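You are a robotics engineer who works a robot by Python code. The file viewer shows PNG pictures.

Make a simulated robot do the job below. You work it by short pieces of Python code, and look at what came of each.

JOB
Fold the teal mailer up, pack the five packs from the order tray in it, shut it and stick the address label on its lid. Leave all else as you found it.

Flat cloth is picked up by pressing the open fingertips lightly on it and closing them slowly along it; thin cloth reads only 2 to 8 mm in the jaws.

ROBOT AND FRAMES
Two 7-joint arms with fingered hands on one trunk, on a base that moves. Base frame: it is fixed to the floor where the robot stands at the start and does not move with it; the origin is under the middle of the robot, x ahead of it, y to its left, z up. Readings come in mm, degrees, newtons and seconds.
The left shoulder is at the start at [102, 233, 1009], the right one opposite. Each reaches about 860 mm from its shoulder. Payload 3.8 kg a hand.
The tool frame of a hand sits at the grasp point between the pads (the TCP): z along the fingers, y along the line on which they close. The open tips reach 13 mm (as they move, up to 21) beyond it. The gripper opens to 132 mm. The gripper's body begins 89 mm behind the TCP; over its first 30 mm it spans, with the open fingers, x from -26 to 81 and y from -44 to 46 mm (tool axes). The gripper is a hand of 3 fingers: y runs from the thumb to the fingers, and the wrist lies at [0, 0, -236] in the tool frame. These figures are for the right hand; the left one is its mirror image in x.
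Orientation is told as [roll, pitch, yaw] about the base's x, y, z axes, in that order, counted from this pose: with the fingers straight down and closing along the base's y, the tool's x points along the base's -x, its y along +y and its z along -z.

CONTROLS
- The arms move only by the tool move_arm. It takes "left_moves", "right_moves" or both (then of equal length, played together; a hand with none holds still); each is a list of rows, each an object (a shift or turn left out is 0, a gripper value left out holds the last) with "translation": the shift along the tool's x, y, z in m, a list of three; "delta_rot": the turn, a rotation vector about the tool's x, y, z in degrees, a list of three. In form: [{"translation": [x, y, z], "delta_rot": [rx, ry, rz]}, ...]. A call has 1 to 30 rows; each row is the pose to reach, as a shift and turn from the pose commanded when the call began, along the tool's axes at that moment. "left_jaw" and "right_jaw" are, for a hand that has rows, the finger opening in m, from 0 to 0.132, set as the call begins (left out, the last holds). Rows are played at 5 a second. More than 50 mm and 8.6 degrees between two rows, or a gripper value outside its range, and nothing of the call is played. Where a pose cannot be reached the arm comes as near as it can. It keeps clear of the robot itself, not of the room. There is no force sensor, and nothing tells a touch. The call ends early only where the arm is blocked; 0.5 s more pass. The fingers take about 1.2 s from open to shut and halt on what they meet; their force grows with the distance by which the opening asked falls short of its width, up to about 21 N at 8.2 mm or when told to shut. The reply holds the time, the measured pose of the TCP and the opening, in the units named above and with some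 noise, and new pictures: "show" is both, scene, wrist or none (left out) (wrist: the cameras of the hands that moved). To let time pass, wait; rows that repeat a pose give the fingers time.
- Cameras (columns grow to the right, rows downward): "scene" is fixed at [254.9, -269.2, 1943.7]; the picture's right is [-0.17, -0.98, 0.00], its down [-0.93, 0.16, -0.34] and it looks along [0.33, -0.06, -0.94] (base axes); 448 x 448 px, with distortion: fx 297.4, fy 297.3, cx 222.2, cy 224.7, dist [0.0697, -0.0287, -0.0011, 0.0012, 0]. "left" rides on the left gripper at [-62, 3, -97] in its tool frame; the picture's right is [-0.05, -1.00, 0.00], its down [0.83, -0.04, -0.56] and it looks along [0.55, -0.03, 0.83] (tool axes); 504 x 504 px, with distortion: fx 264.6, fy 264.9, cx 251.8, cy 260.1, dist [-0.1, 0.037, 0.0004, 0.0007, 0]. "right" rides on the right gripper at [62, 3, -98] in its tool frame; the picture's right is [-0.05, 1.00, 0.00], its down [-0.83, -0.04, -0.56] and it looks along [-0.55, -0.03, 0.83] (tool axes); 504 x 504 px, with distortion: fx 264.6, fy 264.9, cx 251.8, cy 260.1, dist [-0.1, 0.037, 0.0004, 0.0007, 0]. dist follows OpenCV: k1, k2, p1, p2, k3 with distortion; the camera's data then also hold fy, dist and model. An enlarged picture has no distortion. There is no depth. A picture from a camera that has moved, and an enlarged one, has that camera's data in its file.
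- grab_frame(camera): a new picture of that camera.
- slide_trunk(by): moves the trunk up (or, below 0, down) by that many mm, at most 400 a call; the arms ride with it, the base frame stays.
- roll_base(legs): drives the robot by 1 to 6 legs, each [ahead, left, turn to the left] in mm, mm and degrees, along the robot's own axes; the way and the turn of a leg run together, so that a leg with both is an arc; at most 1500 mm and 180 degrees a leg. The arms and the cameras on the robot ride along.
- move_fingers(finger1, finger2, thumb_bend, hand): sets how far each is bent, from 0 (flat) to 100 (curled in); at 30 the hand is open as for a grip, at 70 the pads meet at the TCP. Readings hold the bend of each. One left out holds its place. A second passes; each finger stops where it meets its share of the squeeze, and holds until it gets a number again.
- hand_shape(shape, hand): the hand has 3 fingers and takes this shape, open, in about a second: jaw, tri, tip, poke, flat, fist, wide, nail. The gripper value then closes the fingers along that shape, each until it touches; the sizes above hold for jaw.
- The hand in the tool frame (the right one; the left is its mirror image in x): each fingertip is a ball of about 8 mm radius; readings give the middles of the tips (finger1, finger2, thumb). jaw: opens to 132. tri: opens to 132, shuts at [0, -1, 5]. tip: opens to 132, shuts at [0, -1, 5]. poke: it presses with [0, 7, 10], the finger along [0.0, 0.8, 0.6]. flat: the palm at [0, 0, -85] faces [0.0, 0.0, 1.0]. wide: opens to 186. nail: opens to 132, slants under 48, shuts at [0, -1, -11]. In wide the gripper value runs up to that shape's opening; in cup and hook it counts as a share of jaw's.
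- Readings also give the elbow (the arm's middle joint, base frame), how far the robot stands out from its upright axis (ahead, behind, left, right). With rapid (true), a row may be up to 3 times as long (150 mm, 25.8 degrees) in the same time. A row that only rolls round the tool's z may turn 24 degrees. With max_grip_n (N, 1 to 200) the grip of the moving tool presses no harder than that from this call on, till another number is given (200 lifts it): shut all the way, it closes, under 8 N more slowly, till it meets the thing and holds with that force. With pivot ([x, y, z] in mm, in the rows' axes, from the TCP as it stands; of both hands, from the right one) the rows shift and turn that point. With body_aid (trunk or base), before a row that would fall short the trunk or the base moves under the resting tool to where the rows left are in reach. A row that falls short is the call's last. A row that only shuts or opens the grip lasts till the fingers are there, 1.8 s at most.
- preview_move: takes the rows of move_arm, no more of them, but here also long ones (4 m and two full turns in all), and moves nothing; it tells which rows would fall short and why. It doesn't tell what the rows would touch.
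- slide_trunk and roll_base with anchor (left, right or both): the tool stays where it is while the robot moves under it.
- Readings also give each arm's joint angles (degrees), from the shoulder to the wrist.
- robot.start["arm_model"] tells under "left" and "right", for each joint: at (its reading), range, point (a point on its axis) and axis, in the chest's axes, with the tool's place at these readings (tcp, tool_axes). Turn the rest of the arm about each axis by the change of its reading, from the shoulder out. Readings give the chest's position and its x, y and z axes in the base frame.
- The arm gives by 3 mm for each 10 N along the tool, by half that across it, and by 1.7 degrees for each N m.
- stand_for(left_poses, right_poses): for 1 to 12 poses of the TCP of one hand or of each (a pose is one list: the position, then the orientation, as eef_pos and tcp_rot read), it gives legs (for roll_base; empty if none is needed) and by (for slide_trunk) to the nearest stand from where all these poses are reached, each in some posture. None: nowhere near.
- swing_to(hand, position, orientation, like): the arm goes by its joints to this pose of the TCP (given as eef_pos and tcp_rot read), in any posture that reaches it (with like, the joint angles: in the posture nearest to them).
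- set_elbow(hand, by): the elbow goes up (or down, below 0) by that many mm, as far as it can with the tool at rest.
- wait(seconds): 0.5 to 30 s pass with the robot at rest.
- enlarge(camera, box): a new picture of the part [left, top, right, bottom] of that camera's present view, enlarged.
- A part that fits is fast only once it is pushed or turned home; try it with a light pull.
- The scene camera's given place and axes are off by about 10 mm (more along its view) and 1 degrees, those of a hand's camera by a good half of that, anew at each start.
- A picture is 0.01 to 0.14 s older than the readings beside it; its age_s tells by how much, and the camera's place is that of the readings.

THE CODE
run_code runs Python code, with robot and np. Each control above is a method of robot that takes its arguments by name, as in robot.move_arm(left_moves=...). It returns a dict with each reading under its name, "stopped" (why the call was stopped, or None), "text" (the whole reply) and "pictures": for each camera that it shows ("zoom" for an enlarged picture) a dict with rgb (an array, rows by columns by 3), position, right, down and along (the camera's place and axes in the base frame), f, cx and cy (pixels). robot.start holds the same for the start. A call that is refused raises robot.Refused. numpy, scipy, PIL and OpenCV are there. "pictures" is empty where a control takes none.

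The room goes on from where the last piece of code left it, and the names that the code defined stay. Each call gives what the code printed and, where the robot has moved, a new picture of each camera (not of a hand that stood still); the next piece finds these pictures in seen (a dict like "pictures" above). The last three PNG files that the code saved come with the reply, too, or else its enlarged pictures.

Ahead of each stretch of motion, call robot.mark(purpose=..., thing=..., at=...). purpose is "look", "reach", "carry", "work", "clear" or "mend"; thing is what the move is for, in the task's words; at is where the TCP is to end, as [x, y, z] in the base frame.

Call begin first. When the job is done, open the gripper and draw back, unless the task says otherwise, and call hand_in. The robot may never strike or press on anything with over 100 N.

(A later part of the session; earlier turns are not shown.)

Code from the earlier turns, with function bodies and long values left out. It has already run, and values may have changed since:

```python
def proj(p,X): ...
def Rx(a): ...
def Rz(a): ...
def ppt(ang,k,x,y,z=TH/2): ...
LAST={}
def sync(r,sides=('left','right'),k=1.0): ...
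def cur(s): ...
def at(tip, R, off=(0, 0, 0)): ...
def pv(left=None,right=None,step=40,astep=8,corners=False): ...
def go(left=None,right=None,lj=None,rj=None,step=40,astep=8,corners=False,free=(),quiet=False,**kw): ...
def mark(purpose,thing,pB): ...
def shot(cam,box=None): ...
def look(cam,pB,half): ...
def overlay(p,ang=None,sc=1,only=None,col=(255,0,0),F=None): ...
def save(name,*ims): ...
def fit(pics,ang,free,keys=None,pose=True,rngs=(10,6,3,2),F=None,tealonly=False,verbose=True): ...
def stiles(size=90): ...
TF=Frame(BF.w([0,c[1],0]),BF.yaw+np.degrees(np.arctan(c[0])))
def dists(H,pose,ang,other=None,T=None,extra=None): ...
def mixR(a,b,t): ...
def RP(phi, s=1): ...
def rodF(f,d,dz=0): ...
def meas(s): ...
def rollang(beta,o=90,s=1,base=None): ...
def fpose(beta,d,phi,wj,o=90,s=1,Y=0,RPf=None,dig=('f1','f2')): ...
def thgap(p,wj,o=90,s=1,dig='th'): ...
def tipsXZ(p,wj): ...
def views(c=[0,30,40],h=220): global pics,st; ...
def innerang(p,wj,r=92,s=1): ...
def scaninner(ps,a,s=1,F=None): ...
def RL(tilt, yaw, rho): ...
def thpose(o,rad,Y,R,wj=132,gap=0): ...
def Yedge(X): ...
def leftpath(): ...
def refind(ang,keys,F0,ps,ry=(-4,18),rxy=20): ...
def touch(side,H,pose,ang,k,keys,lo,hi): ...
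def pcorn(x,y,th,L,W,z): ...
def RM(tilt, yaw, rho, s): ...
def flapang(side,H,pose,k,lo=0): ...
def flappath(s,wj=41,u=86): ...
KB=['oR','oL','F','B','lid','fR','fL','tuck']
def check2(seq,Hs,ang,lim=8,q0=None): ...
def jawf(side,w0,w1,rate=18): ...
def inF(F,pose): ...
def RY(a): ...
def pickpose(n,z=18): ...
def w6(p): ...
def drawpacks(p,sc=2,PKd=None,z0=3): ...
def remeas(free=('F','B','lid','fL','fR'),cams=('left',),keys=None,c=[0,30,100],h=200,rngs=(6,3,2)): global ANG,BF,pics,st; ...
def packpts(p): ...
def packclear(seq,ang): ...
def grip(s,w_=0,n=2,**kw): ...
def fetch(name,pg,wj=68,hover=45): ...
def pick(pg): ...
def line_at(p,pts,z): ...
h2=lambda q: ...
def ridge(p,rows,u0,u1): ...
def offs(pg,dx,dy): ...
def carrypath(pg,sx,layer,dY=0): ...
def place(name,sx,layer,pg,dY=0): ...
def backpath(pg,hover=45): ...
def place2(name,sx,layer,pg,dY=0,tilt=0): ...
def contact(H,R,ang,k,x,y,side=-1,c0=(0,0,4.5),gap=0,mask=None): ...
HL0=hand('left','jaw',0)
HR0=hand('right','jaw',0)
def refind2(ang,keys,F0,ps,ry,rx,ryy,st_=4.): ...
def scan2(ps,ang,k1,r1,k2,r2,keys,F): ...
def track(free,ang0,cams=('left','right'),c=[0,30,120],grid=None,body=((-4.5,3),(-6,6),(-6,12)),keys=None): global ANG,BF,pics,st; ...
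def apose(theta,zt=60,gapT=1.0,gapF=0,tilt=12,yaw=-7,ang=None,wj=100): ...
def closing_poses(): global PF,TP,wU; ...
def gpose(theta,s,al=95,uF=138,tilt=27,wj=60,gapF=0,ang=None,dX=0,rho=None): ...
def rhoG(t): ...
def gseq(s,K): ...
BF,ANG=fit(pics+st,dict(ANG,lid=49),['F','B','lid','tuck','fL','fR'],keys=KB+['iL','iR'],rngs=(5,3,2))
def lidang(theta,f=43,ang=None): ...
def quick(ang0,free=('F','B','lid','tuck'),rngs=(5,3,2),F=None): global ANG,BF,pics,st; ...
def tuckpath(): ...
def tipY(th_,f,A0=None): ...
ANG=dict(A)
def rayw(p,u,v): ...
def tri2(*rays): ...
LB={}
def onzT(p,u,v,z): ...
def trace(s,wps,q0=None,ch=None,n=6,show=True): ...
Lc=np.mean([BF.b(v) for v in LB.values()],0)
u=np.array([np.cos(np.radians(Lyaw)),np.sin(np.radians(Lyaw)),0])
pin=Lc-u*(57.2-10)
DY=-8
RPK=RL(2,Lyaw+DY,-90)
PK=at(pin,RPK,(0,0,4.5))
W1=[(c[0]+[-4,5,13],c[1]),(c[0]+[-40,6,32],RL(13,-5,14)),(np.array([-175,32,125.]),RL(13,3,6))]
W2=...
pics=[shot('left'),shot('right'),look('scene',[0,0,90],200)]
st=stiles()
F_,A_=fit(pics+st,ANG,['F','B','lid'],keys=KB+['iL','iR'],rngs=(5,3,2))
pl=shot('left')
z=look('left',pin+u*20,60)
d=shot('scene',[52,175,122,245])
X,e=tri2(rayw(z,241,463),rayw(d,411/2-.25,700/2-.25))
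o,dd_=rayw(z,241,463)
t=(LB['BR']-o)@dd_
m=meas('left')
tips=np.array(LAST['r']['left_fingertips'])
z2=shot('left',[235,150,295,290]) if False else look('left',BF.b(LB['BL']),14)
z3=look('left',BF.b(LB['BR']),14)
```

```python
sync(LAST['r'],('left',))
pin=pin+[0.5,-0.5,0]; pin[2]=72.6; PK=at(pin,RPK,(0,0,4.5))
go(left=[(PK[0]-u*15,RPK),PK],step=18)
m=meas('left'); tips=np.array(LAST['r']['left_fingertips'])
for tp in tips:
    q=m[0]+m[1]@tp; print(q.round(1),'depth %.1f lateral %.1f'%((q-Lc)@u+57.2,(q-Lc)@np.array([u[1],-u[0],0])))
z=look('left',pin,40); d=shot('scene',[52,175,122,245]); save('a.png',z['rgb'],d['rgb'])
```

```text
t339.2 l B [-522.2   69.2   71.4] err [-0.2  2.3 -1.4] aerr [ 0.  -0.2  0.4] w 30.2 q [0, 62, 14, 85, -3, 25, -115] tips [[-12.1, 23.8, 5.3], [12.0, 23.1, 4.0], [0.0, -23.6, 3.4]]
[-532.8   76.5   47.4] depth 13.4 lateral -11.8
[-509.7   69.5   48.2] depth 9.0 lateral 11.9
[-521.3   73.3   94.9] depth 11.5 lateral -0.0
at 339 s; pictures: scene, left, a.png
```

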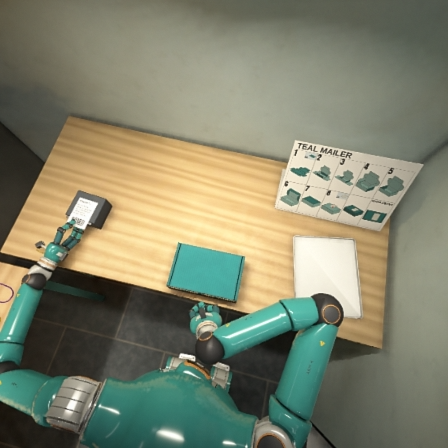

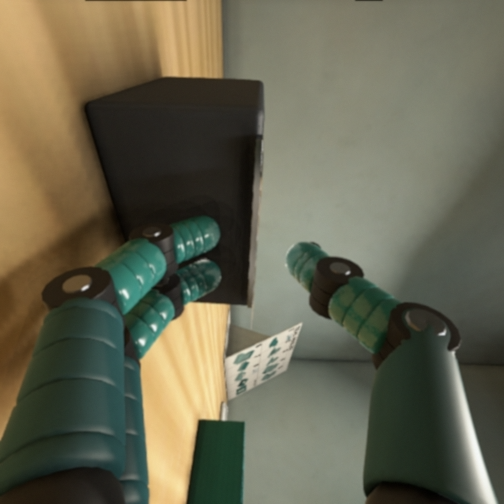

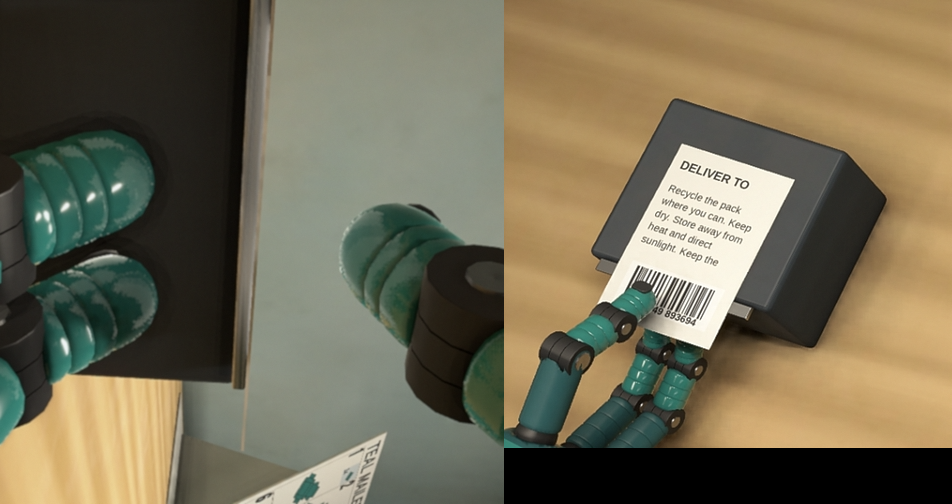

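```python
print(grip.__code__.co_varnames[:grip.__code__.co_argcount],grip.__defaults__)
c=cur('left'); Pg=(c[0]+[0,0,1.0]-u*1.0,c[1])
mark('reach','address label',Pg[0])
go(left=[Pg],lj=0,max_grip_n=7)
print(LAST['r']['left_bend'],LAST['r']['left_grip_width'])
z=look('left',pin,40); d=shot('scene',[52,175,122,245]); save('a.png',z['rgb'],d['rgb'])
```

```text
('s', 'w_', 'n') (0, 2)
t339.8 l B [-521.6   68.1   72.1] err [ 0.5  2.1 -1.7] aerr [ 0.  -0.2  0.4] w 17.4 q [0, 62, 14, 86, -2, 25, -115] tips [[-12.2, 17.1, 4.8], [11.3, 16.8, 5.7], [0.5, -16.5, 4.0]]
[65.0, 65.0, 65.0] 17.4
at 340 s; pictures: scene, left, a.png
```

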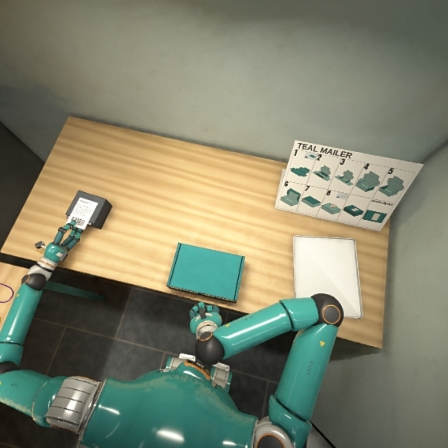

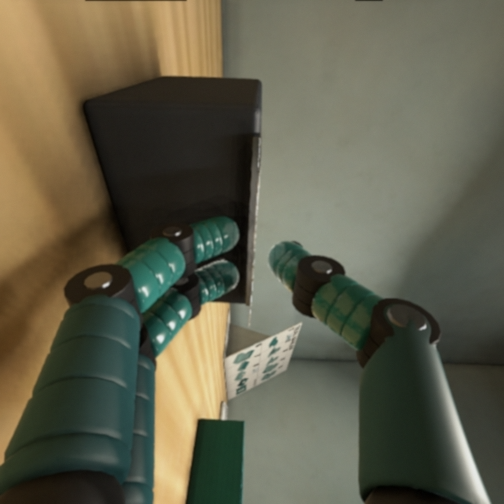

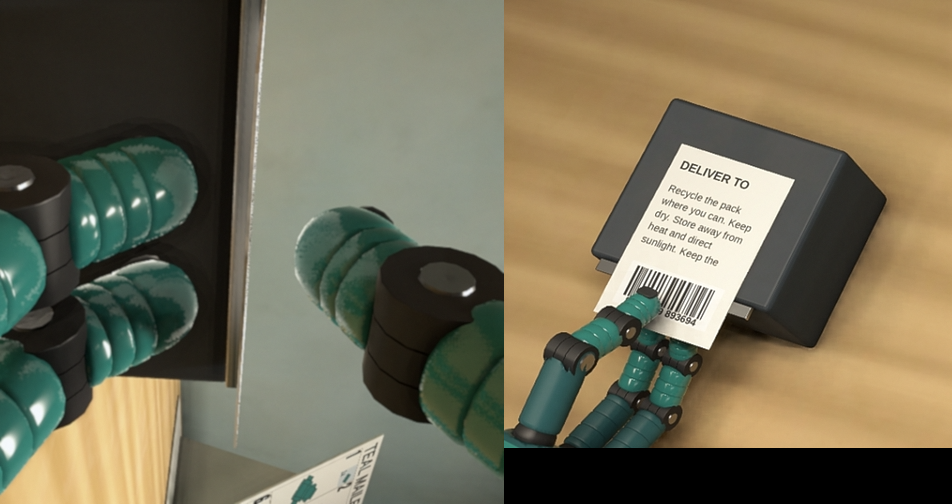

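```python
grip('left',0,2)
print(LAST['r']['left_bend'],LAST['r']['left_grip_width'])
z=look('left',pin,40); d=shot('scene',[52,175,122,245]); save('a.png',z['rgb'],d['rgb'])
```

```text
t341.0 l B [-521.5   68.4   72. ] err [ 0.6  2.5 -1.8] aerr [ 0.  -0.2  0.4] w 0.2 q [0, 62, 14, 86, -2, 25, -115] tips [[-11.9, 5.7, 4.8], [11.1, 4.7, 5.2], [0.2, -8.7, 4.1]]
[71.0, 71.0, 70.0] 0.2
at 341 s; pictures: scene, left, a.png
```

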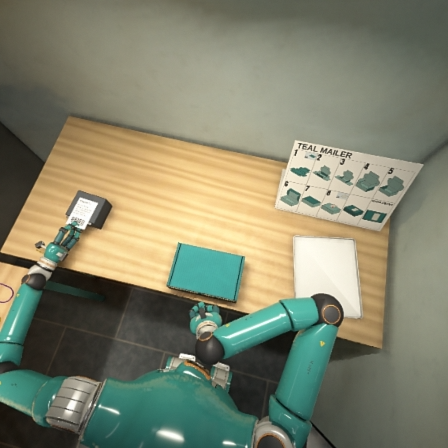

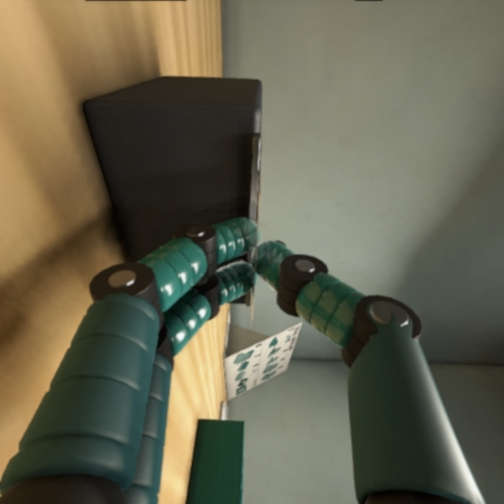

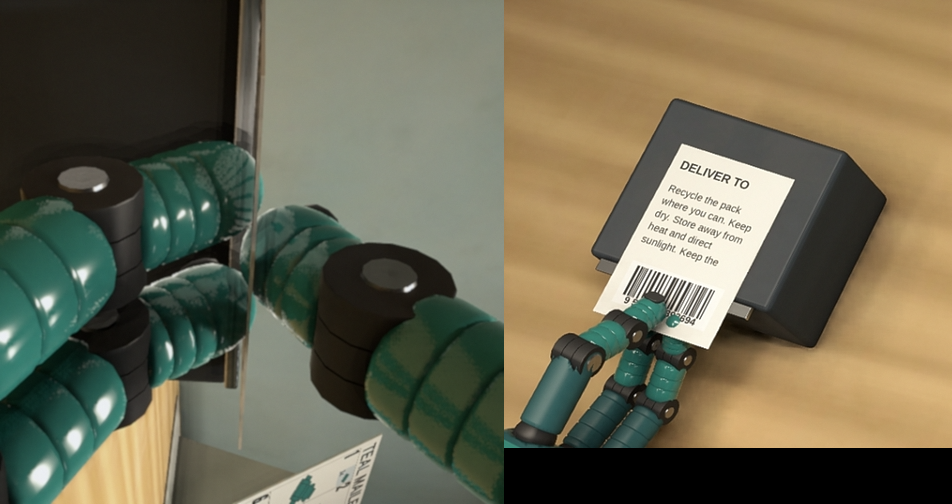

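```python
c=cur('left')
W=[(c[0]-u*8+[0,0,1.5],c[1]),(c[0]-u*20+[0,0,4],c[1]),(c[0]-u*35+[0,0,9],c[1])]
mark('carry','address label',[19.5,-45,112])
go(left=W,step=16)
pl=shot('left'); z=look('left',pin-u*10+[0,0,9],70); d=shot('scene',[52,175,122,245]); save('a.png',z['rgb'],d['rgb'])
```

```text
t342.1 l B [-525.4   33.6   81.7] err [ 0.4  2.4 -1.1] aerr [ 0.  -0.2  0.4] w 0.2 q [-8, 61, 19, 90, -2, 26, -115] tips [[-11.6, 6.0, 5.0], [11.1, 4.7, 5.2], [0.2, -8.7, 4.1]]
at 342 s; pictures: scene, left, a.png
```

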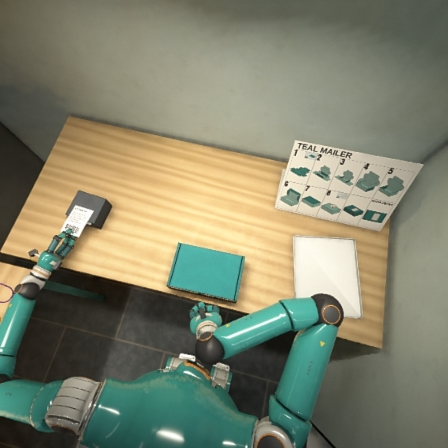

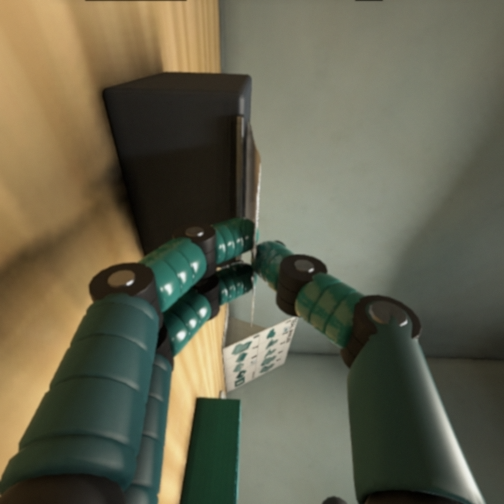

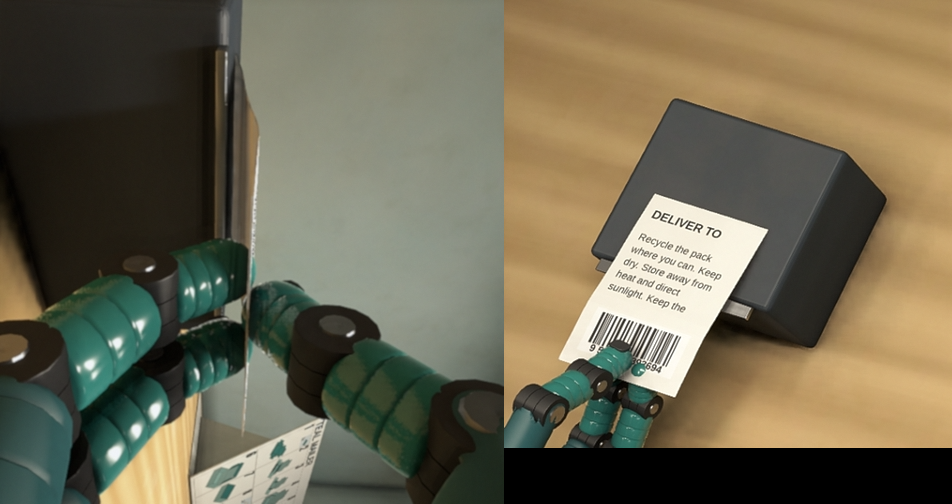

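```python
print(TF.b(np.array([0,0,802.])))
c=cur('left')
W=[(c[0]-u*8+[4,0,22],c[1]),(c[0]-u*8+[45,0,58],c[1])]
go(left=W,step=25)
r=robot.roll_base(legs=[[-120,0,0]]); LAST['r']=r; sync(r); print(r['stopped'],TF.b(np.array([*r['robot x, y, heading'][:2],802])),r['robot x, y, heading'])
m=meas('left'); print(m[0].round(1),meas('right')[0].round(1))
pl=shot('left'); z=look('left',m[0]+u*40+[0,0,-15],80); d=look('scene',m[0]+u*45,90); save('a.png',pl['rgb'],z['rgb'],d['rgb'])
```

```text
[ -65.  -428.6    0. ]
t343.4 l B [-482.9   22.4  138. ] err [-1.2 -0.8 -2.8] aerr [-0.  -0.2  0.5] w 0.2 q [-16, 63, 27, 106, -2, 14, -111] tips [[-11.6, 6.0, 5.0], [11.1, 4.7, 5.2], [0.2, -8.7, 4.1]]
None [   8.6 -489.2    0. ] [-85.6, -42.1, -24.0]
[-483.3  -94.9  137.4] [  21.9 -251.   159.9]
at 345 s; pictures: scene, right, left, a.png
```

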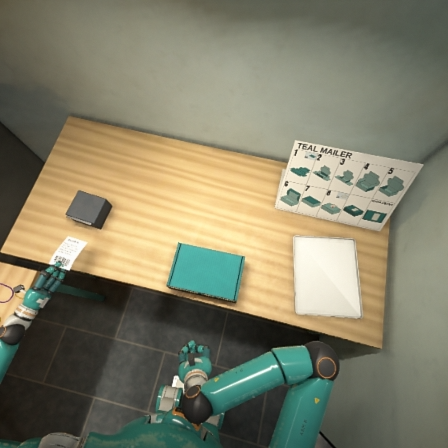

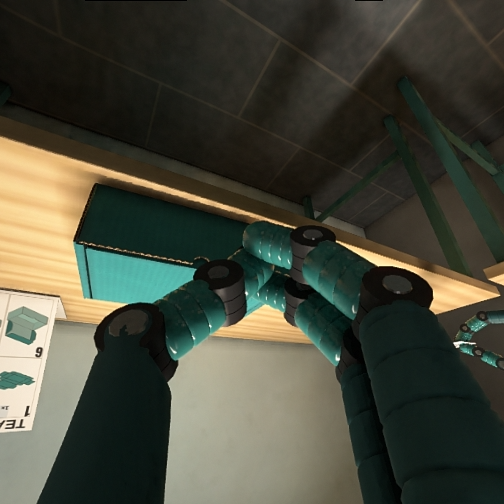

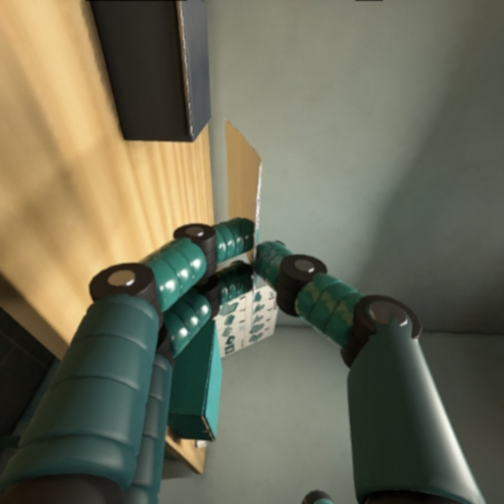

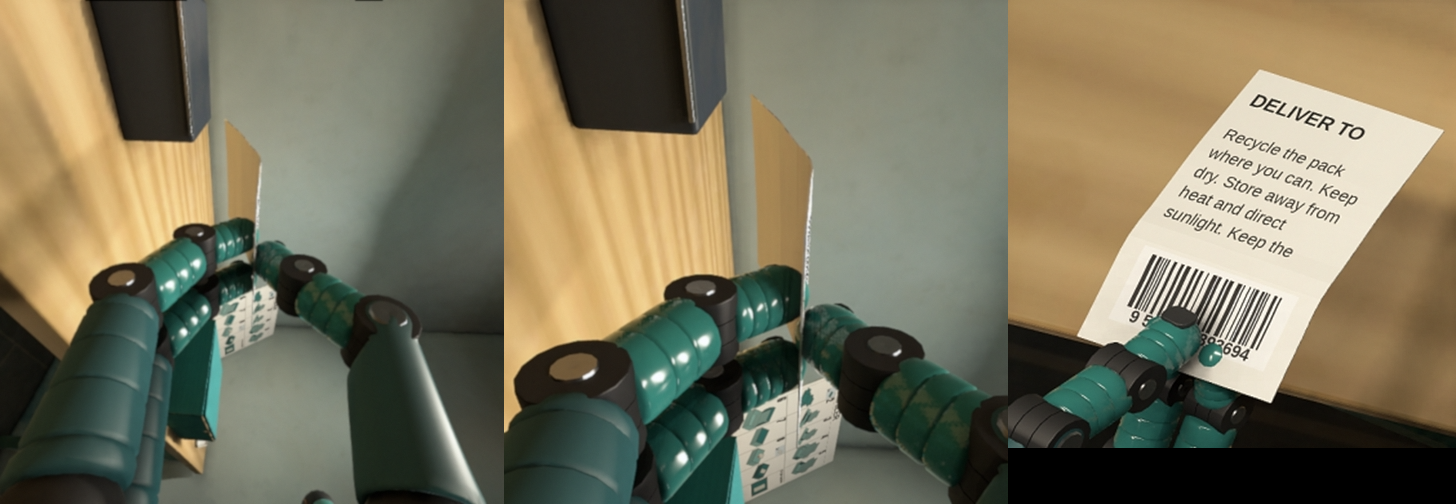

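```python
zl=look('left',m[0]+u*60+[-38,0,-8],45); dl=d
pts={'TL':((248,96),(252,69)),'K2L':((278,120),(185,148)),'K1L':((309,157),(119,238)),'BR':((295,467),(265,403))}
LT={}
for k,(a,b) in pts.items():
    X,e=tri2(rayw(z,*a),rayw(d,*b)); q=BF.b(X); LT[k]=(q-m[0])@m[1]; print(k,q.round(1),e,'tool',LT[k].round(1))
def onzB(p,uv,zz):
    o,dd=rayw(p,*uv); return BF.b(o+dd*(802+zz-o[2])/dd[2])
zs={'TL':BF.b(BF.w(m[0]+m[1]@LT['TL']))[2],'K1':(m[0]+m[1]@LT['K1L'])[2],'B':(m[0]+m[1]@LT['BR'])[2]}; print(zs)
for k,uv,zz in (('TL',(252,69),zs['TL']),('TR',(435,130),zs['TL']),('K1L',(119,238),zs['K1']),('K1R',(314,298),zs['K1']),('BL',(70,334),zs['B']),('BR',(265,403),zs['B'])):
    q=onzB(d,uv,zz); print(k,q.round(1),((q-m[0])@m[1]).round(1))
import cv2
save('a.png',zl['rgb'],cv2.resize(d['rgb'],None,fx=2,fy=2,interpolation=cv2.INTER_CUBIC))
```

```text
TL [-507.2   11.8  113.4] [0.4, 0.4] tool [-48.6  20.5  98.7]
K2L [-512.1  -23.7  127. ] [0.1, 0.1] tool [-44.8   8.2  62.7]
K1L [-516.9  -60.7  136.9] [0.8, 0.8] tool [-40.7  -0.5  25.2]
BR [-441.4 -106.9  139.4] [1.7, 1.7] tool [43.6 -1.8 -1.8]
{'TL': np.float64(113.43566908604953), 'K1': np.float64(136.94382859854488), 'B': np.float64(139.36974675896704)}
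TL [-507.7   12.   113.4] [-49.   20.5  98.7]
TR [-433.6    4.2  113.4] [ 24.8  20.5 108.7]
K1L [-515.9  -61.1  136.9] [-39.7  -0.5  25.1]
K1R [-440.9  -66.9  136.9] [34.6 -0.7 37.3]
BL [-517.6  -97.1  139.4] [-32.8  -1.7 -10.4]
BR [-442.3 -105.5  139.4] [42.3 -1.8 -0.7]
at 345 s; pictures: a.png
```

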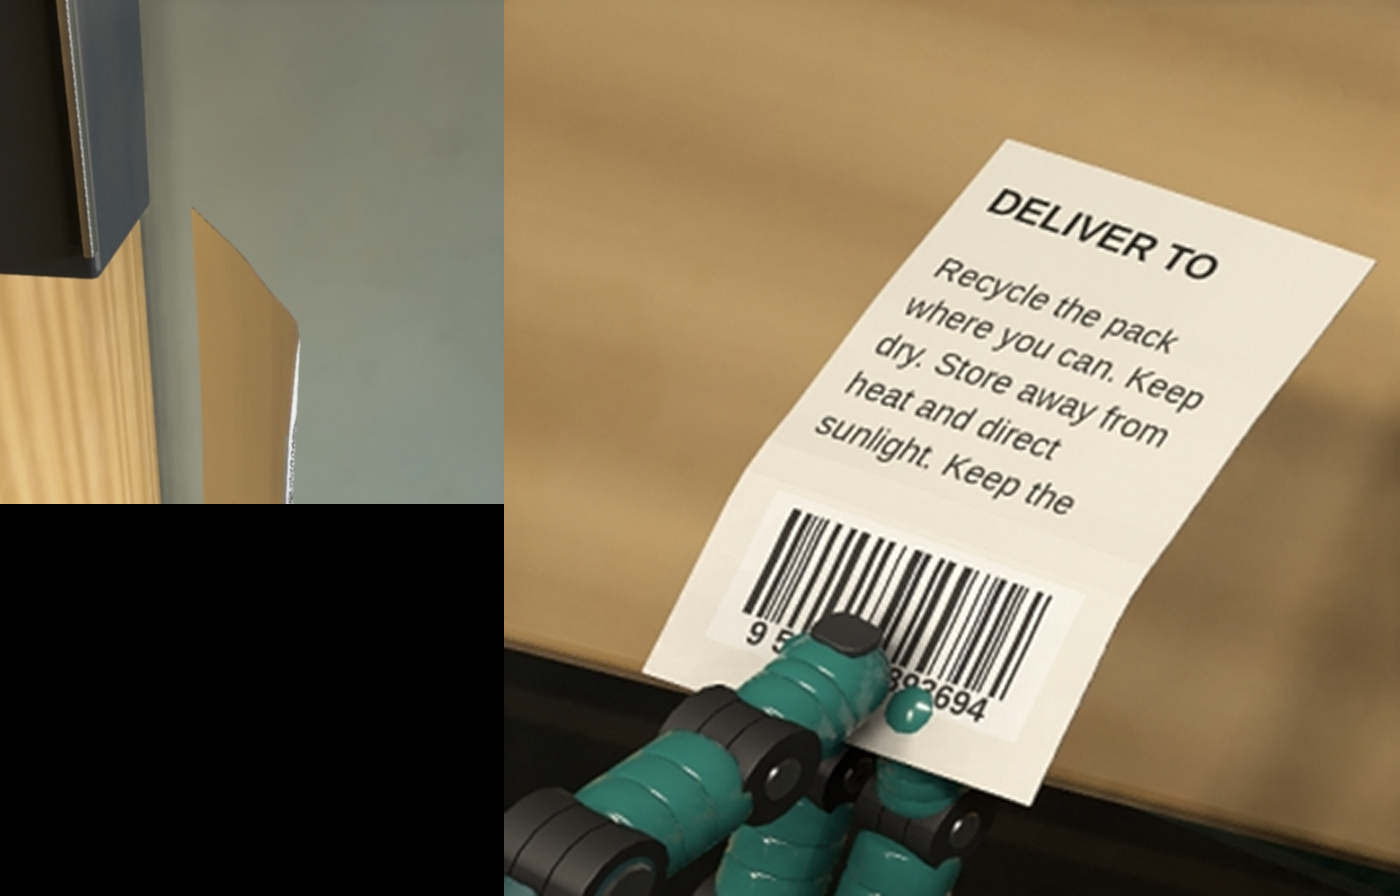

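```python
pics=[shot('right'),look('scene',[0,0,90],200)]; st=stiles()
BF,ANG=fit(pics+st,ANG,['F','B','lid'],keys=KB+['iL','iR'],rngs=(5,3,2)); print('box',TF.b(BF.O).round(1),round(BF.yaw-TF.yaw,1),'theta %.1f'%(180-ANG['B']-ANG['lid']))
ZL=ppt(ANG,'lid',0,157+80,0)[2]; print('lid top',ppt(ANG,'lid',0,157+40,0),ppt(ANG,'lid',0,157+80,0),ppt(ANG,'lid',0,317,0))
CP=np.array([3,-1.7,4.5])
def Rpl(t,dy=0): return Rx(-t)@RL(0,90+DY+dy,-90)
def lp(t,y,h,x=19.5,dy=0): return at([x,y,ZL+h],Rpl(t,dy),CP)
HOV=lp(12,58-94.2,42+16)
RPR=RM(80,25,0,1); print(np.round(RPR,2))
cl,cr=cur('left'),cur('right')
Ls=[(np.array([-380,-82,145.]),mixR(cl[1],HOV[1],.2)),(np.array([-260,-65,150.]),mixR(cl[1],HOV[1],.45)),(np.array([-140,-50,150.]),mixR(cl[1],HOV[1],.7)),(HOV[0]+[-45,-2,8],mixR(cl[1],HOV[1],.92)),HOV]
PRE=(np.array([95,45,165.]),RPR)
Rs=[(np.array([70,-190,170.]),mixR(cr[1],RPR,.25)),(np.array([120,-110,178.]),mixR(cr[1],RPR,.5)),(np.array([140,-35,178.]),mixR(cr[1],RPR,.75)),(np.array([125,20,172.]),mixR(cr[1],RPR,.93)),PRE]
trace('left',[cl]+Ls); trace('right',[cr]+Rs+[(np.array([19.5,38,90.]),RPR),(np.array([19.5,-38,90.]),RPR)])
check2({'left':Ls,'right':Rs},{'left':HL0,'right':HR0},ANG,lim=25)
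for t,y,h in ((12,58-94.2,42),(17,58-97,35),(22,58-97.5,29),(24,58-97.5,27)):
    D,nm=dists(HL0,lp(t,y,h),ANG); print(t,h,{k:(round(float(d.min()),1),str(nm[np.argmin(d)])) for k,d in D.items() if d.min()<15})
check2({'left':[HOV,lp(22,58-97.5,29)],'right':[PRE,(np.array([19.5,38,90.]),RPR)]},{'left':HL0,'right':HR0},ANG,lim=0)
pv(left=Ls,right=Rs)
```

```text
fit n 2507 inl 2167 pose d [-0.2 -0.1  0.1] {'F': 88.2, 'B': 90.5, 'lid': 88.8}
box [-31.4 102.4   0. ] 1.6 theta 0.7
lid top [ 0.  41.  77.4] [ 0.   1.  77.8] [  0.  -79.   78.7]
[[ 0.9 -0.4 -0.2]
 [-0.4 -0.9  0.1]
 [-0.2  0.  -1. ]]
  TF [-409.   10.  145.] q [-12.  65.  19. 124. -19.  -8. -95.] err 0.0 elbowTF [-528. -510.  189.] wristTF [-454. -221.  161.]
  TF [-289.   30.  150.] q [ 10.  73.  -7. 138. -17. -40. -96.] err 0.0 elbowTF [-537. -416.  191.] wristTF [-329. -201.  176.]
  TF [-170.   48.  150.] q [  35.   50.  -27.  140.  -13.  -65. -120.] err 0.0 elbowTF [-449. -319.   84.] wristTF [-203. -182.  186.]
  TF [-59.  59. 143.] q [  51.   33.  -43.  132.  -22.  -81. -121.] err 0.0 elbowTF [-348. -240.   59.] wristTF [ -88. -171.  188.]
  TF [-14.  62. 135.] q [  54.   25.  -47.  126.  -26.  -83. -122.] err 0.0 elbowTF [-301. -228.   50.] wristTF [ -41. -167.  184.]
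  TF [ 44. -86. 170.] q [119.  61. -75. 135.  84. -75. -26.] err 0.0 elbowTF [ 398. -136.  407.] wristTF [ 101. -161.  386.]
  TF [ 92.  -4. 178.] q [118.  67. -77. 118.  95. -72. -60.] err 0.0 elbowTF [ 429. -155.  403.] wristTF [145. -59. 401.]
  TF [110.  71. 178.] q [118.  61. -80.  96. 102. -76. -87.] err 0.0 elbowTF [ 401. -136.  399.] wristTF [157.  36. 407.]
  TF [ 93. 126. 172.] q [ 120.   50.  -83.   74.  106.  -80. -104.] err 0.0 elbowTF [ 344. -108.  393.] wristTF [134. 104. 403.]
  TF [ 62. 150. 165.] q [ 120.   41.  -84.   60.  107.  -82. -111.] err 0.0 elbowTF [293. -94. 385.] wristTF [100. 134. 397.]
  TF [-13. 141.  90.] q [ 115.   29.  -82.   56.  101.  -77. -106.] err 0.0 elbowTF [238. -84. 339.] wristTF [ 25. 125. 322.]
  TF [-11.  65.  90.] q [115.  39. -83.  82.  98. -73. -88.] err 0.0 elbowTF [291. -89. 353.] wristTF [ 27.  49. 322.]
check2 ikerr 0.0 {'l:lid': (17.5, 'f11', 5), 'l:tuck': (17.5, 'f11', 5), 'l:F': (19.3, 'f11', 5)}
12 42 {'F': (4.2, 'f21'), 'lid': (2.7, 'f11'), 'tuck': (2.7, 'f11')}
17 35 {'F': (4.1, 'f11'), 'lid': (2.3, 'f11'), 'tuck': (2.3, 'f11')}
22 29 {'F': (3.5, 'f21'), 'lid': (0.4, 'f11'), 'tuck': (0.4, 'f11')}
24 27 {'F': (3.0, 'f21'), 'lid': (-0.2, 'f11'), 'tuck': (-0.2, 'f11')}
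check2 ikerr 0.0 {'l:other': (16.8, 'thT', 2), 'r:lid': (-2.4, 'f1T', 2), 'r:other': (16.8, 'f11', 2)}
13 rows: every row is in reach
left fingertips at the last pose, as now bent (base frame): [[435.0, -241.0, 930.0], [423.0, -262.0, 931.0], [431.0, -252.0, 944.0]]
right fingertips at the last pose, as now bent (base frame): [[466.0, -361.0, 961.0], [484.0, -346.0, 965.0], [477.0, -356.0, 965.0]]
at 345 s; pictures: scene, 1713_zoom.png, 1714_zoom.png, 1715_zoom.png
```

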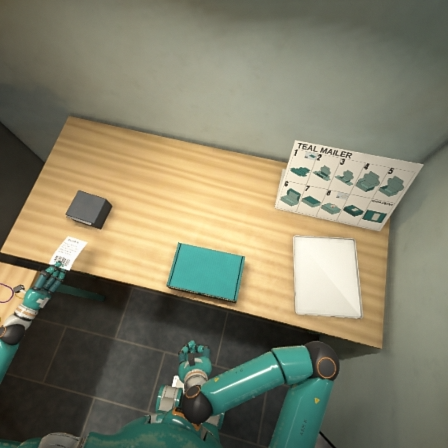

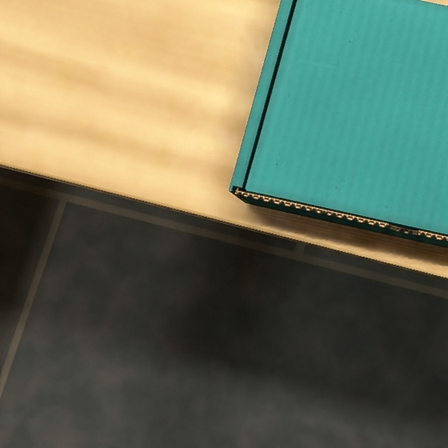

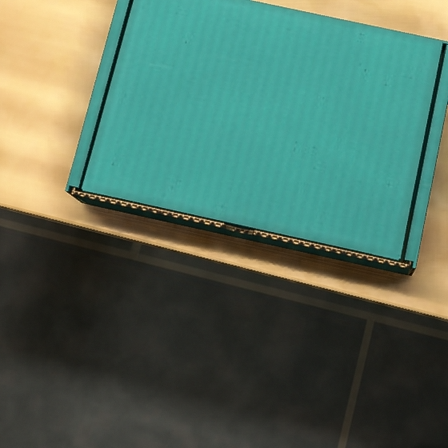

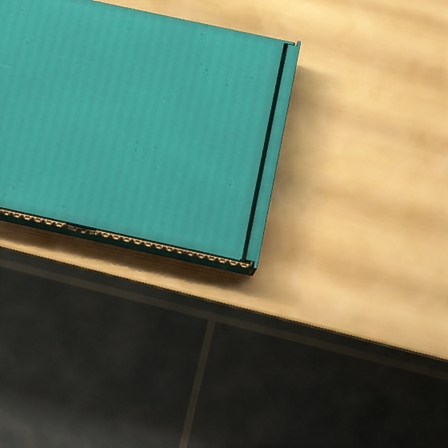

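```python
def drop(t): 
    a=np.radians(np.array([2,13,19])+t); L=np.array([27.6,38.2,38.2]); return float(L@np.sin(a)),float(L@np.cos(a))
h0,y0=drop(15); print(h0,y0)
HOV=lp(15,58-y0,h0+14)
Ls=[(np.array([-380,-82,148.]),mixR(cl[1],HOV[1],.2)),(np.array([-260,-65,156.]),mixR(cl[1],HOV[1],.45)),(np.array([-140,-50,156.]),mixR(cl[1],HOV[1],.7)),(HOV[0]+[-45,-2,8],mixR(cl[1],HOV[1],.92)),HOV]
PRE=(np.array([105,45,160.]),RPR); Rs[-1]=PRE
mark('carry','address label',HOV[0])
go(left=Ls,right=Rs)
m=meas('left')
d=look('scene',[19.5,0,85],150); z=look('left',[0,10,100],75); zr=look('right',[19.5,0,95],90)
save('a.png',d['rgb'],z['rgb'],zr['rgb'])
```

```text
47.3644416613511 91.79184458339338
t348.2 l B [ 14.6 -35.6 137.9] err [-1.3  2.6 -0.7] aerr [0.1 0.1 0.4] w 0.2 q [55, 22, -43, 125, -23, -85, -126] tips [[-11.6, 6.0, 5.0], [11.1, 4.7, 5.2], [0.2, -8.7, 4.1]]
t348.2 r B [104.3  44.1 159.7] err [-0.7 -0.9 -0.3] aerr [-0.2 -0.1 -0. ] w 0.1 q [110, 39, -63, 61, 90, -92, -110] tips [[11.7, 2.0, 3.1], [-11.6, 0.9, 3.8], [0.4, -1.9, 1.5]]
at 348 s; pictures: scene, right, left, a.png
```

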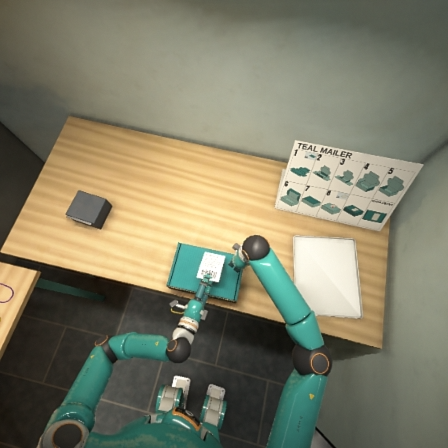

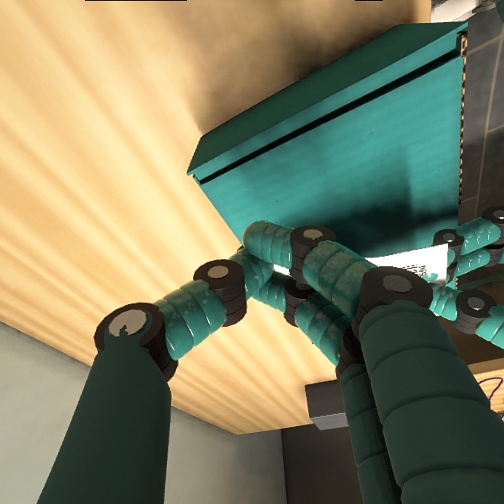

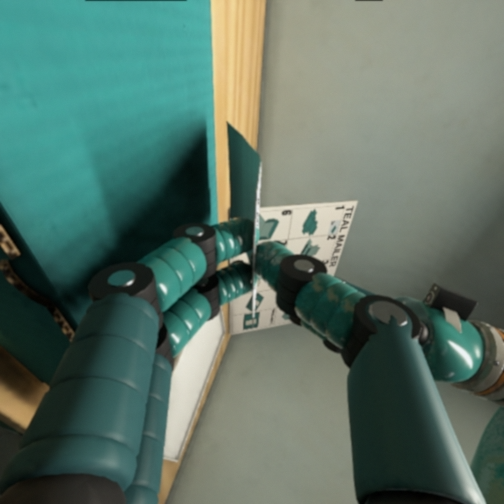

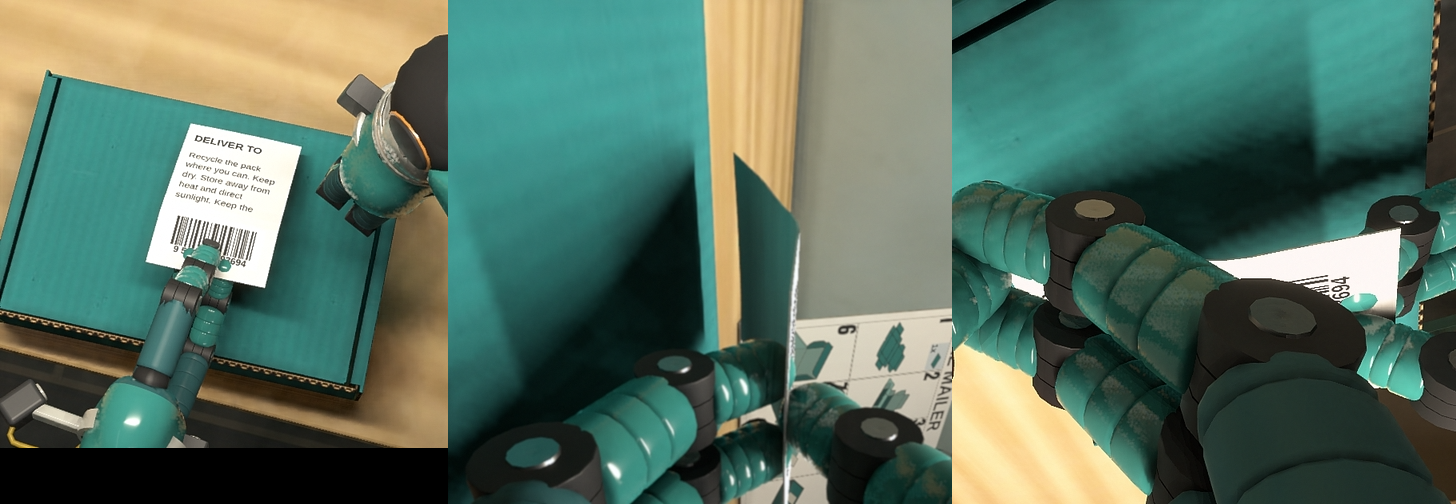

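```python
X,e=tri2(rayw(z,734-448,151),rayw(d,190,124)); TLb=BF.b(X); print('TL',TLb.round(1),e,((TLb-m[0])@m[1]).round(1))
X,e=tri2(rayw(zr,1400-952,228),rayw(d,265,287)); BRb=BF.b(X); print('BR',BRb.round(1),e,((BRb-m[0])@m[1]).round(1))
def corners(p,zfar,znear):
    g=cv2.cvtColor(p['rgb'],cv2.COLOR_RGB2HSV); mk=((g[...,1]<50)&(g[...,2]>190)).astype(np.uint8)
    n,lab,stt,_=cv2.connectedComponentsWithStats(mk); i=1+np.argmax(stt[1:,4]); pts=np.argwhere(lab==i)[:,::-1].astype(float)
    Q=np.array([onzB(p,uv,zfar) for uv in pts]); out={}
    for k,v in (('TL',(-1,1)),('TR',(1,1)),('BL',(-1,-1)),('BR',(1,-1))):
        j=np.argmax(Q[:,:2]@v); out[k]=onzB(p,pts[j],zfar if k[0]=='T' else znear)
    return out
d2=look('scene',[19.5,10,100],75); C=corners(d2,TLb[2],BRb[2]); print({k:v.round(1) for k,v in C.items()})
print('far yaw',np.degrees(np.arctan2(*(C['TR']-C['TL'])[[1,0]])),'near yaw',np.degrees(np.arctan2(*(C['BR']-C['BL'])[[1,0]])),'far mid',((C['TL']+C['TR'])/2).round(1),'near mid',((C['BL']+C['BR'])/2).round(1))
ax=(C['TL']+C['TR']-C['BL']-C['BR']); print('axis',np.degrees(np.arctan2(ax[1],ax[0])))
save('a.png',overlay(d,ANG),d2['rgb'])
```

```text
TL [-19.3  62.9  90.6] [0.7, 0.7] [-47.8  20.3 101.9]
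BR [ 54.8 -40.1 141.3] [0.2, 0.2] [40.5 -2.1  0.1]
{'TL': array([-19.6,  63.5,  90.6]), 'TR': array([55.9, 63.4, 90.6]), 'BL': array([-21.2, -39.7, 141.3]), 'BR': array([ 54.1, -39.9, 141.3])}
far yaw -0.1386622931618205 near yaw -0.10022402388676906 far mid [18.1 63.4 90.6] near mid [ 16.5 -39.8 141.3]
axis 89.07811571308146
at 348 s; pictures: a.png
```

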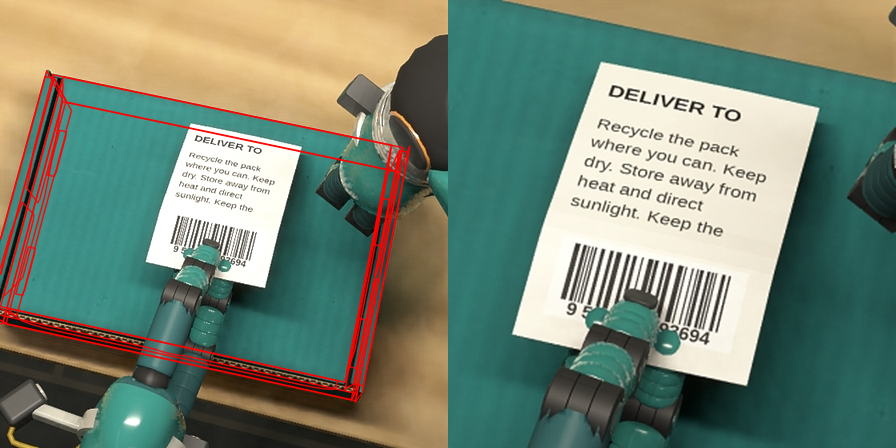

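```python
sync(LAST['r']); m=cur('left'); pc=m[0]+m[1]@CP; print(pc.round(1))
def lq(p,dt): return at(np.array(p,float),Rx(-dt)@Rz(0.4)@m[1],CP)
sh=np.array([2.3,-5.9,-13.3])
L3=[lq(pc+sh*[.9,.9,.5],0),lq(pc+sh,0),lq([pc[0]+2.3,-39.8,118],4.5),lq([pc[0]+2.3,-41,111.5],9)]
for P in L3:
    D,nm=dists(HL0,P,ANG); print({k:(round(float(d_.min()),1),str(nm[np.argmin(d_)])) for k,d_ in D.items() if d_.min()<15})
cr=cur('right'); tgt=np.array([36,41,116.])
R3=[(cr[0]+(tgt-cr[0])*np.array([a,a,b]),RPR) for a,b in ((.25,.1),(.55,.35),(.8,.65),(1,1))]
check2({'left':L3,'right':R3},{'left':HL0,'right':HR0},ANG,lim=0)
go(left=L3,right=R3,step=22)
d=look('scene',[19.5,0,85],150); z=look('left',[0,10,90],75); zr=look('right',[19.5,0,85],90)
save('a.png',d['rgb'],z['rgb'],zr['rgb'])
```

```text
[ 18.2 -31.2 138.5]
{}
{'F': (12.6, 'f21'), 'lid': (11.0, 'f11'), 'tuck': (11.0, 'f11')}
{'F': (11.7, 'f11'), 'lid': (9.6, 'f11'), 'tuck': (9.6, 'f11')}
{'F': (9.6, 'f21'), 'lid': (6.7, 'f11'), 'tuck': (6.7, 'f11')}
check2 ikerr 0.0 {}
t349.4 l B [ 18.3 -46.9 110.7] err [ 1.4 -1.5 -0.9] aerr [ 0.1  0.1 -0.2] w 0.2 q [55, 20, -41, 125, -16, -91, -127] tips [[-11.6, 6.0, 5.0], [11.1, 4.7, 5.2], [0.2, -8.7, 4.1]]
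t349.4 r B [ 36.1  42.9 116.1] err [0.1 1.9 0.1] aerr [-0.  -0.1 -0. ] w 0.1 q [110, 30, -66, 56, 89, -87, -107] tips [[11.7, 2.0, 3.1], [-11.6, 0.9, 3.8], [0.4, -1.9, 1.5]]
at 349 s; pictures: scene, right, left, a.png
```

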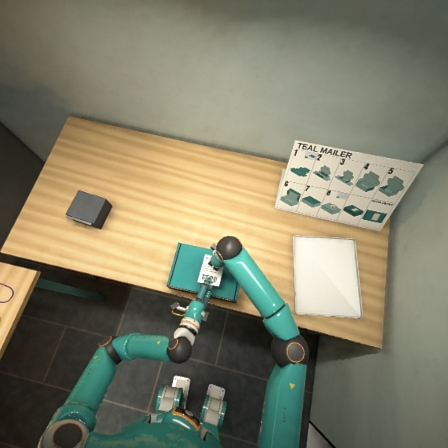

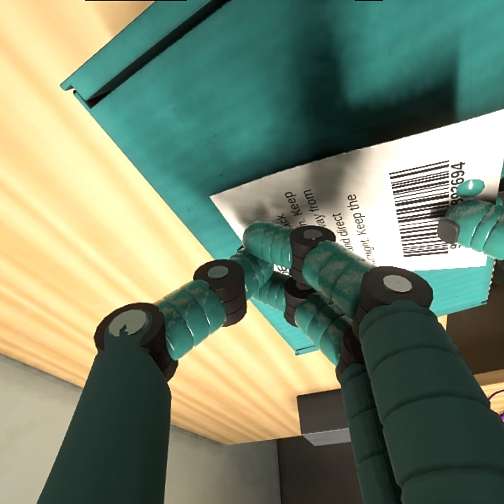

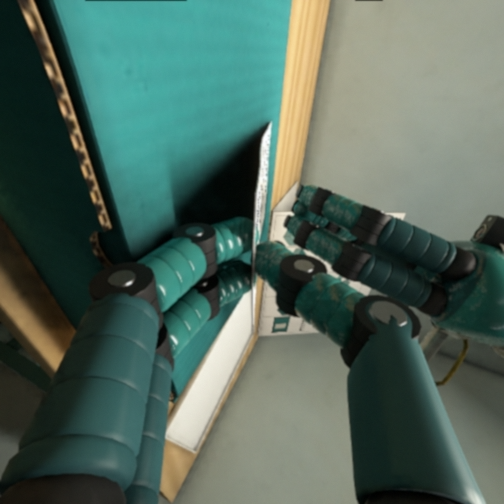

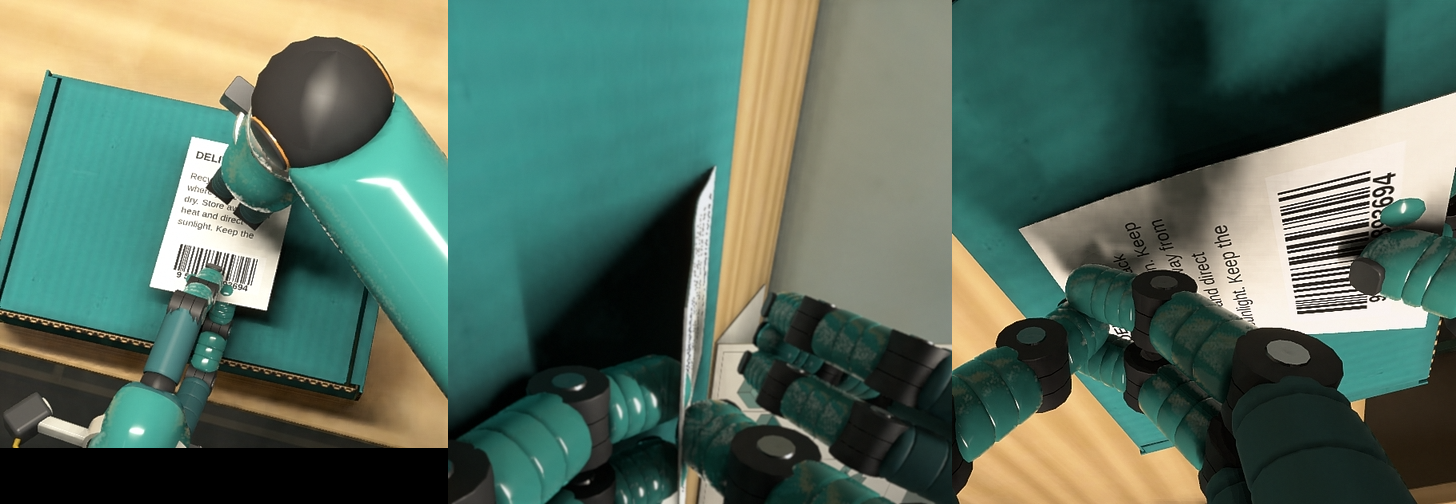

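```python
print('TL scene',onzB(d,(191,137),77.4).round(1),'TL left',onzB(z,(714-448,166),77.4).round(1),'TR right',onzB(zr,(67,228),77.4).round(1))
X,e=tri2(rayw(z,714-448,166),rayw(d,191,137)); print(BF.b(X).round(1),e)
m=meas('left'); print('pinch',(m[0]+m[1]@CP).round(1))
print('BL',onzB(d,(150,288),115).round(1),'BR',onzB(d,(267,310),115).round(1))
tipsR=np.array(LAST['r']['right_fingertips']); print((tipsR@RPR.T).round(1))
Pp=contact(HR0,RPR,ANG,'lid',19.5,157+81-38); print(Pp[0].round(1))
D,nm=dists(HR0,Pp,ANG); i=np.argsort(D['lid'])[:5]; print([(nm[j],round(D['lid'][j],1)) for j in i])
```

```text
TL scene [-18.7  57.6  77.4] TL left [-17.8  50.2  77.4] TR right [58.  57.6 77.4]
[-17.6  57.6  75.1] [1.5, 1.5]
pinch [ 21.9 -42.5 110.6]
BL [-17.5 -51.9 115. ] BR [ 57.8 -49.8 115. ]
[[  9.1  -6.5  -5.1]
 [-11.3   4.3  -1.7]
 [  0.9   1.7  -1.5]]
[20.2 37.8 95.9]
[(np.str_('f1N'), np.float64(0.0)), (np.str_('f1N'), np.float64(1.6)), (np.str_('thN'), np.float64(2.4)), (np.str_('f1T'), np.float64(3.6)), (np.str_('thN'), np.float64(4.0))]
at 349 s; pictures: none, as the robot has not moved
```

```python
sync(LAST['r'],('right',)); Rr=cur('right')[1]
P1=(np.array([14,42,92.]),Rr)
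mark('work','address label',P1[0])
go(right=[(np.array([20,42,106.]),Rr),(np.array([14,42,98.]),Rr),P1],step=22)
z=look('left',[10,30,85],45); zr=look('right',[19.5,10,85],90)
save('a.png',z['rgb'],zr['rgb'])
```

```text
t350.3 r B [13.9 42.9 91.9] err [-0.1  0.9 -0.1] aerr [-0.   0.  -0.2] w 0.1 q [109, 26, -67, 52, 87, -85, -106] tips [[11.7, 2.0, 3.1], [-11.6, 0.9, 3.8], [0.4, -1.9, 1.5]]
at 350 s; pictures: scene, right, a.png
```

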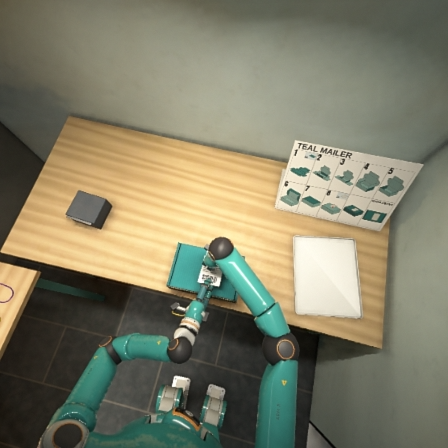

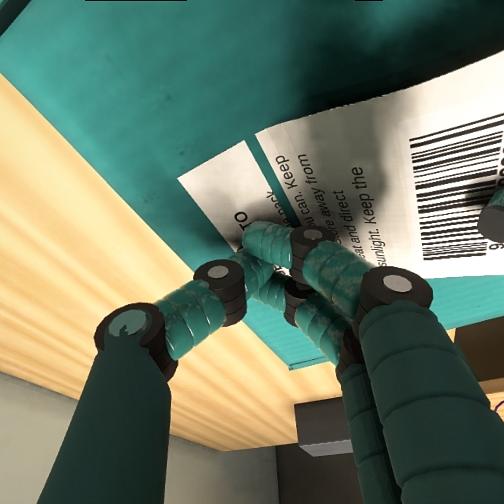

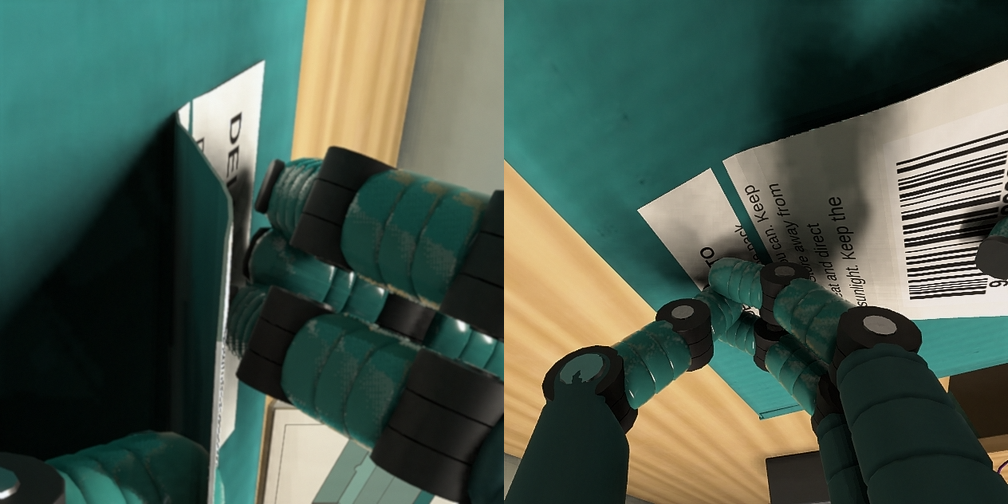

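```python
print('TR',onzB(zr,(135,210),77.4).round(1),'kink R',onzB(zr,(712-504,168),77.4).round(1),onzB(zr,(722-504,161),77.4).round(1))
print('TL left',onzB(z,(264,61),77.4).round(1),onzB(z,(264,61),75.5).round(1))
z2=look('left',[20,38,82],22); z3=look('right',[25,36,80],25); d=look('scene',[19.5,0,85],150)
save('a.png',z2['rgb'],z3['rgb'],d['rgb'])
print(np.round(proj(z2,BF.w(np.array([[23,36.4,77.4],[23,36.4,86.8]]))),1))
```

```text
TR [57.4 52.3 77.4] kink R [57.7 23.  77.4] [58.  19.3 77.4]
TL left [-17.8  48.7  77.4] [-16.6  53.9  75.5]
[[198.8 284.4]
 [299.6 308.4]]
at 350 s; pictures: a.png
```

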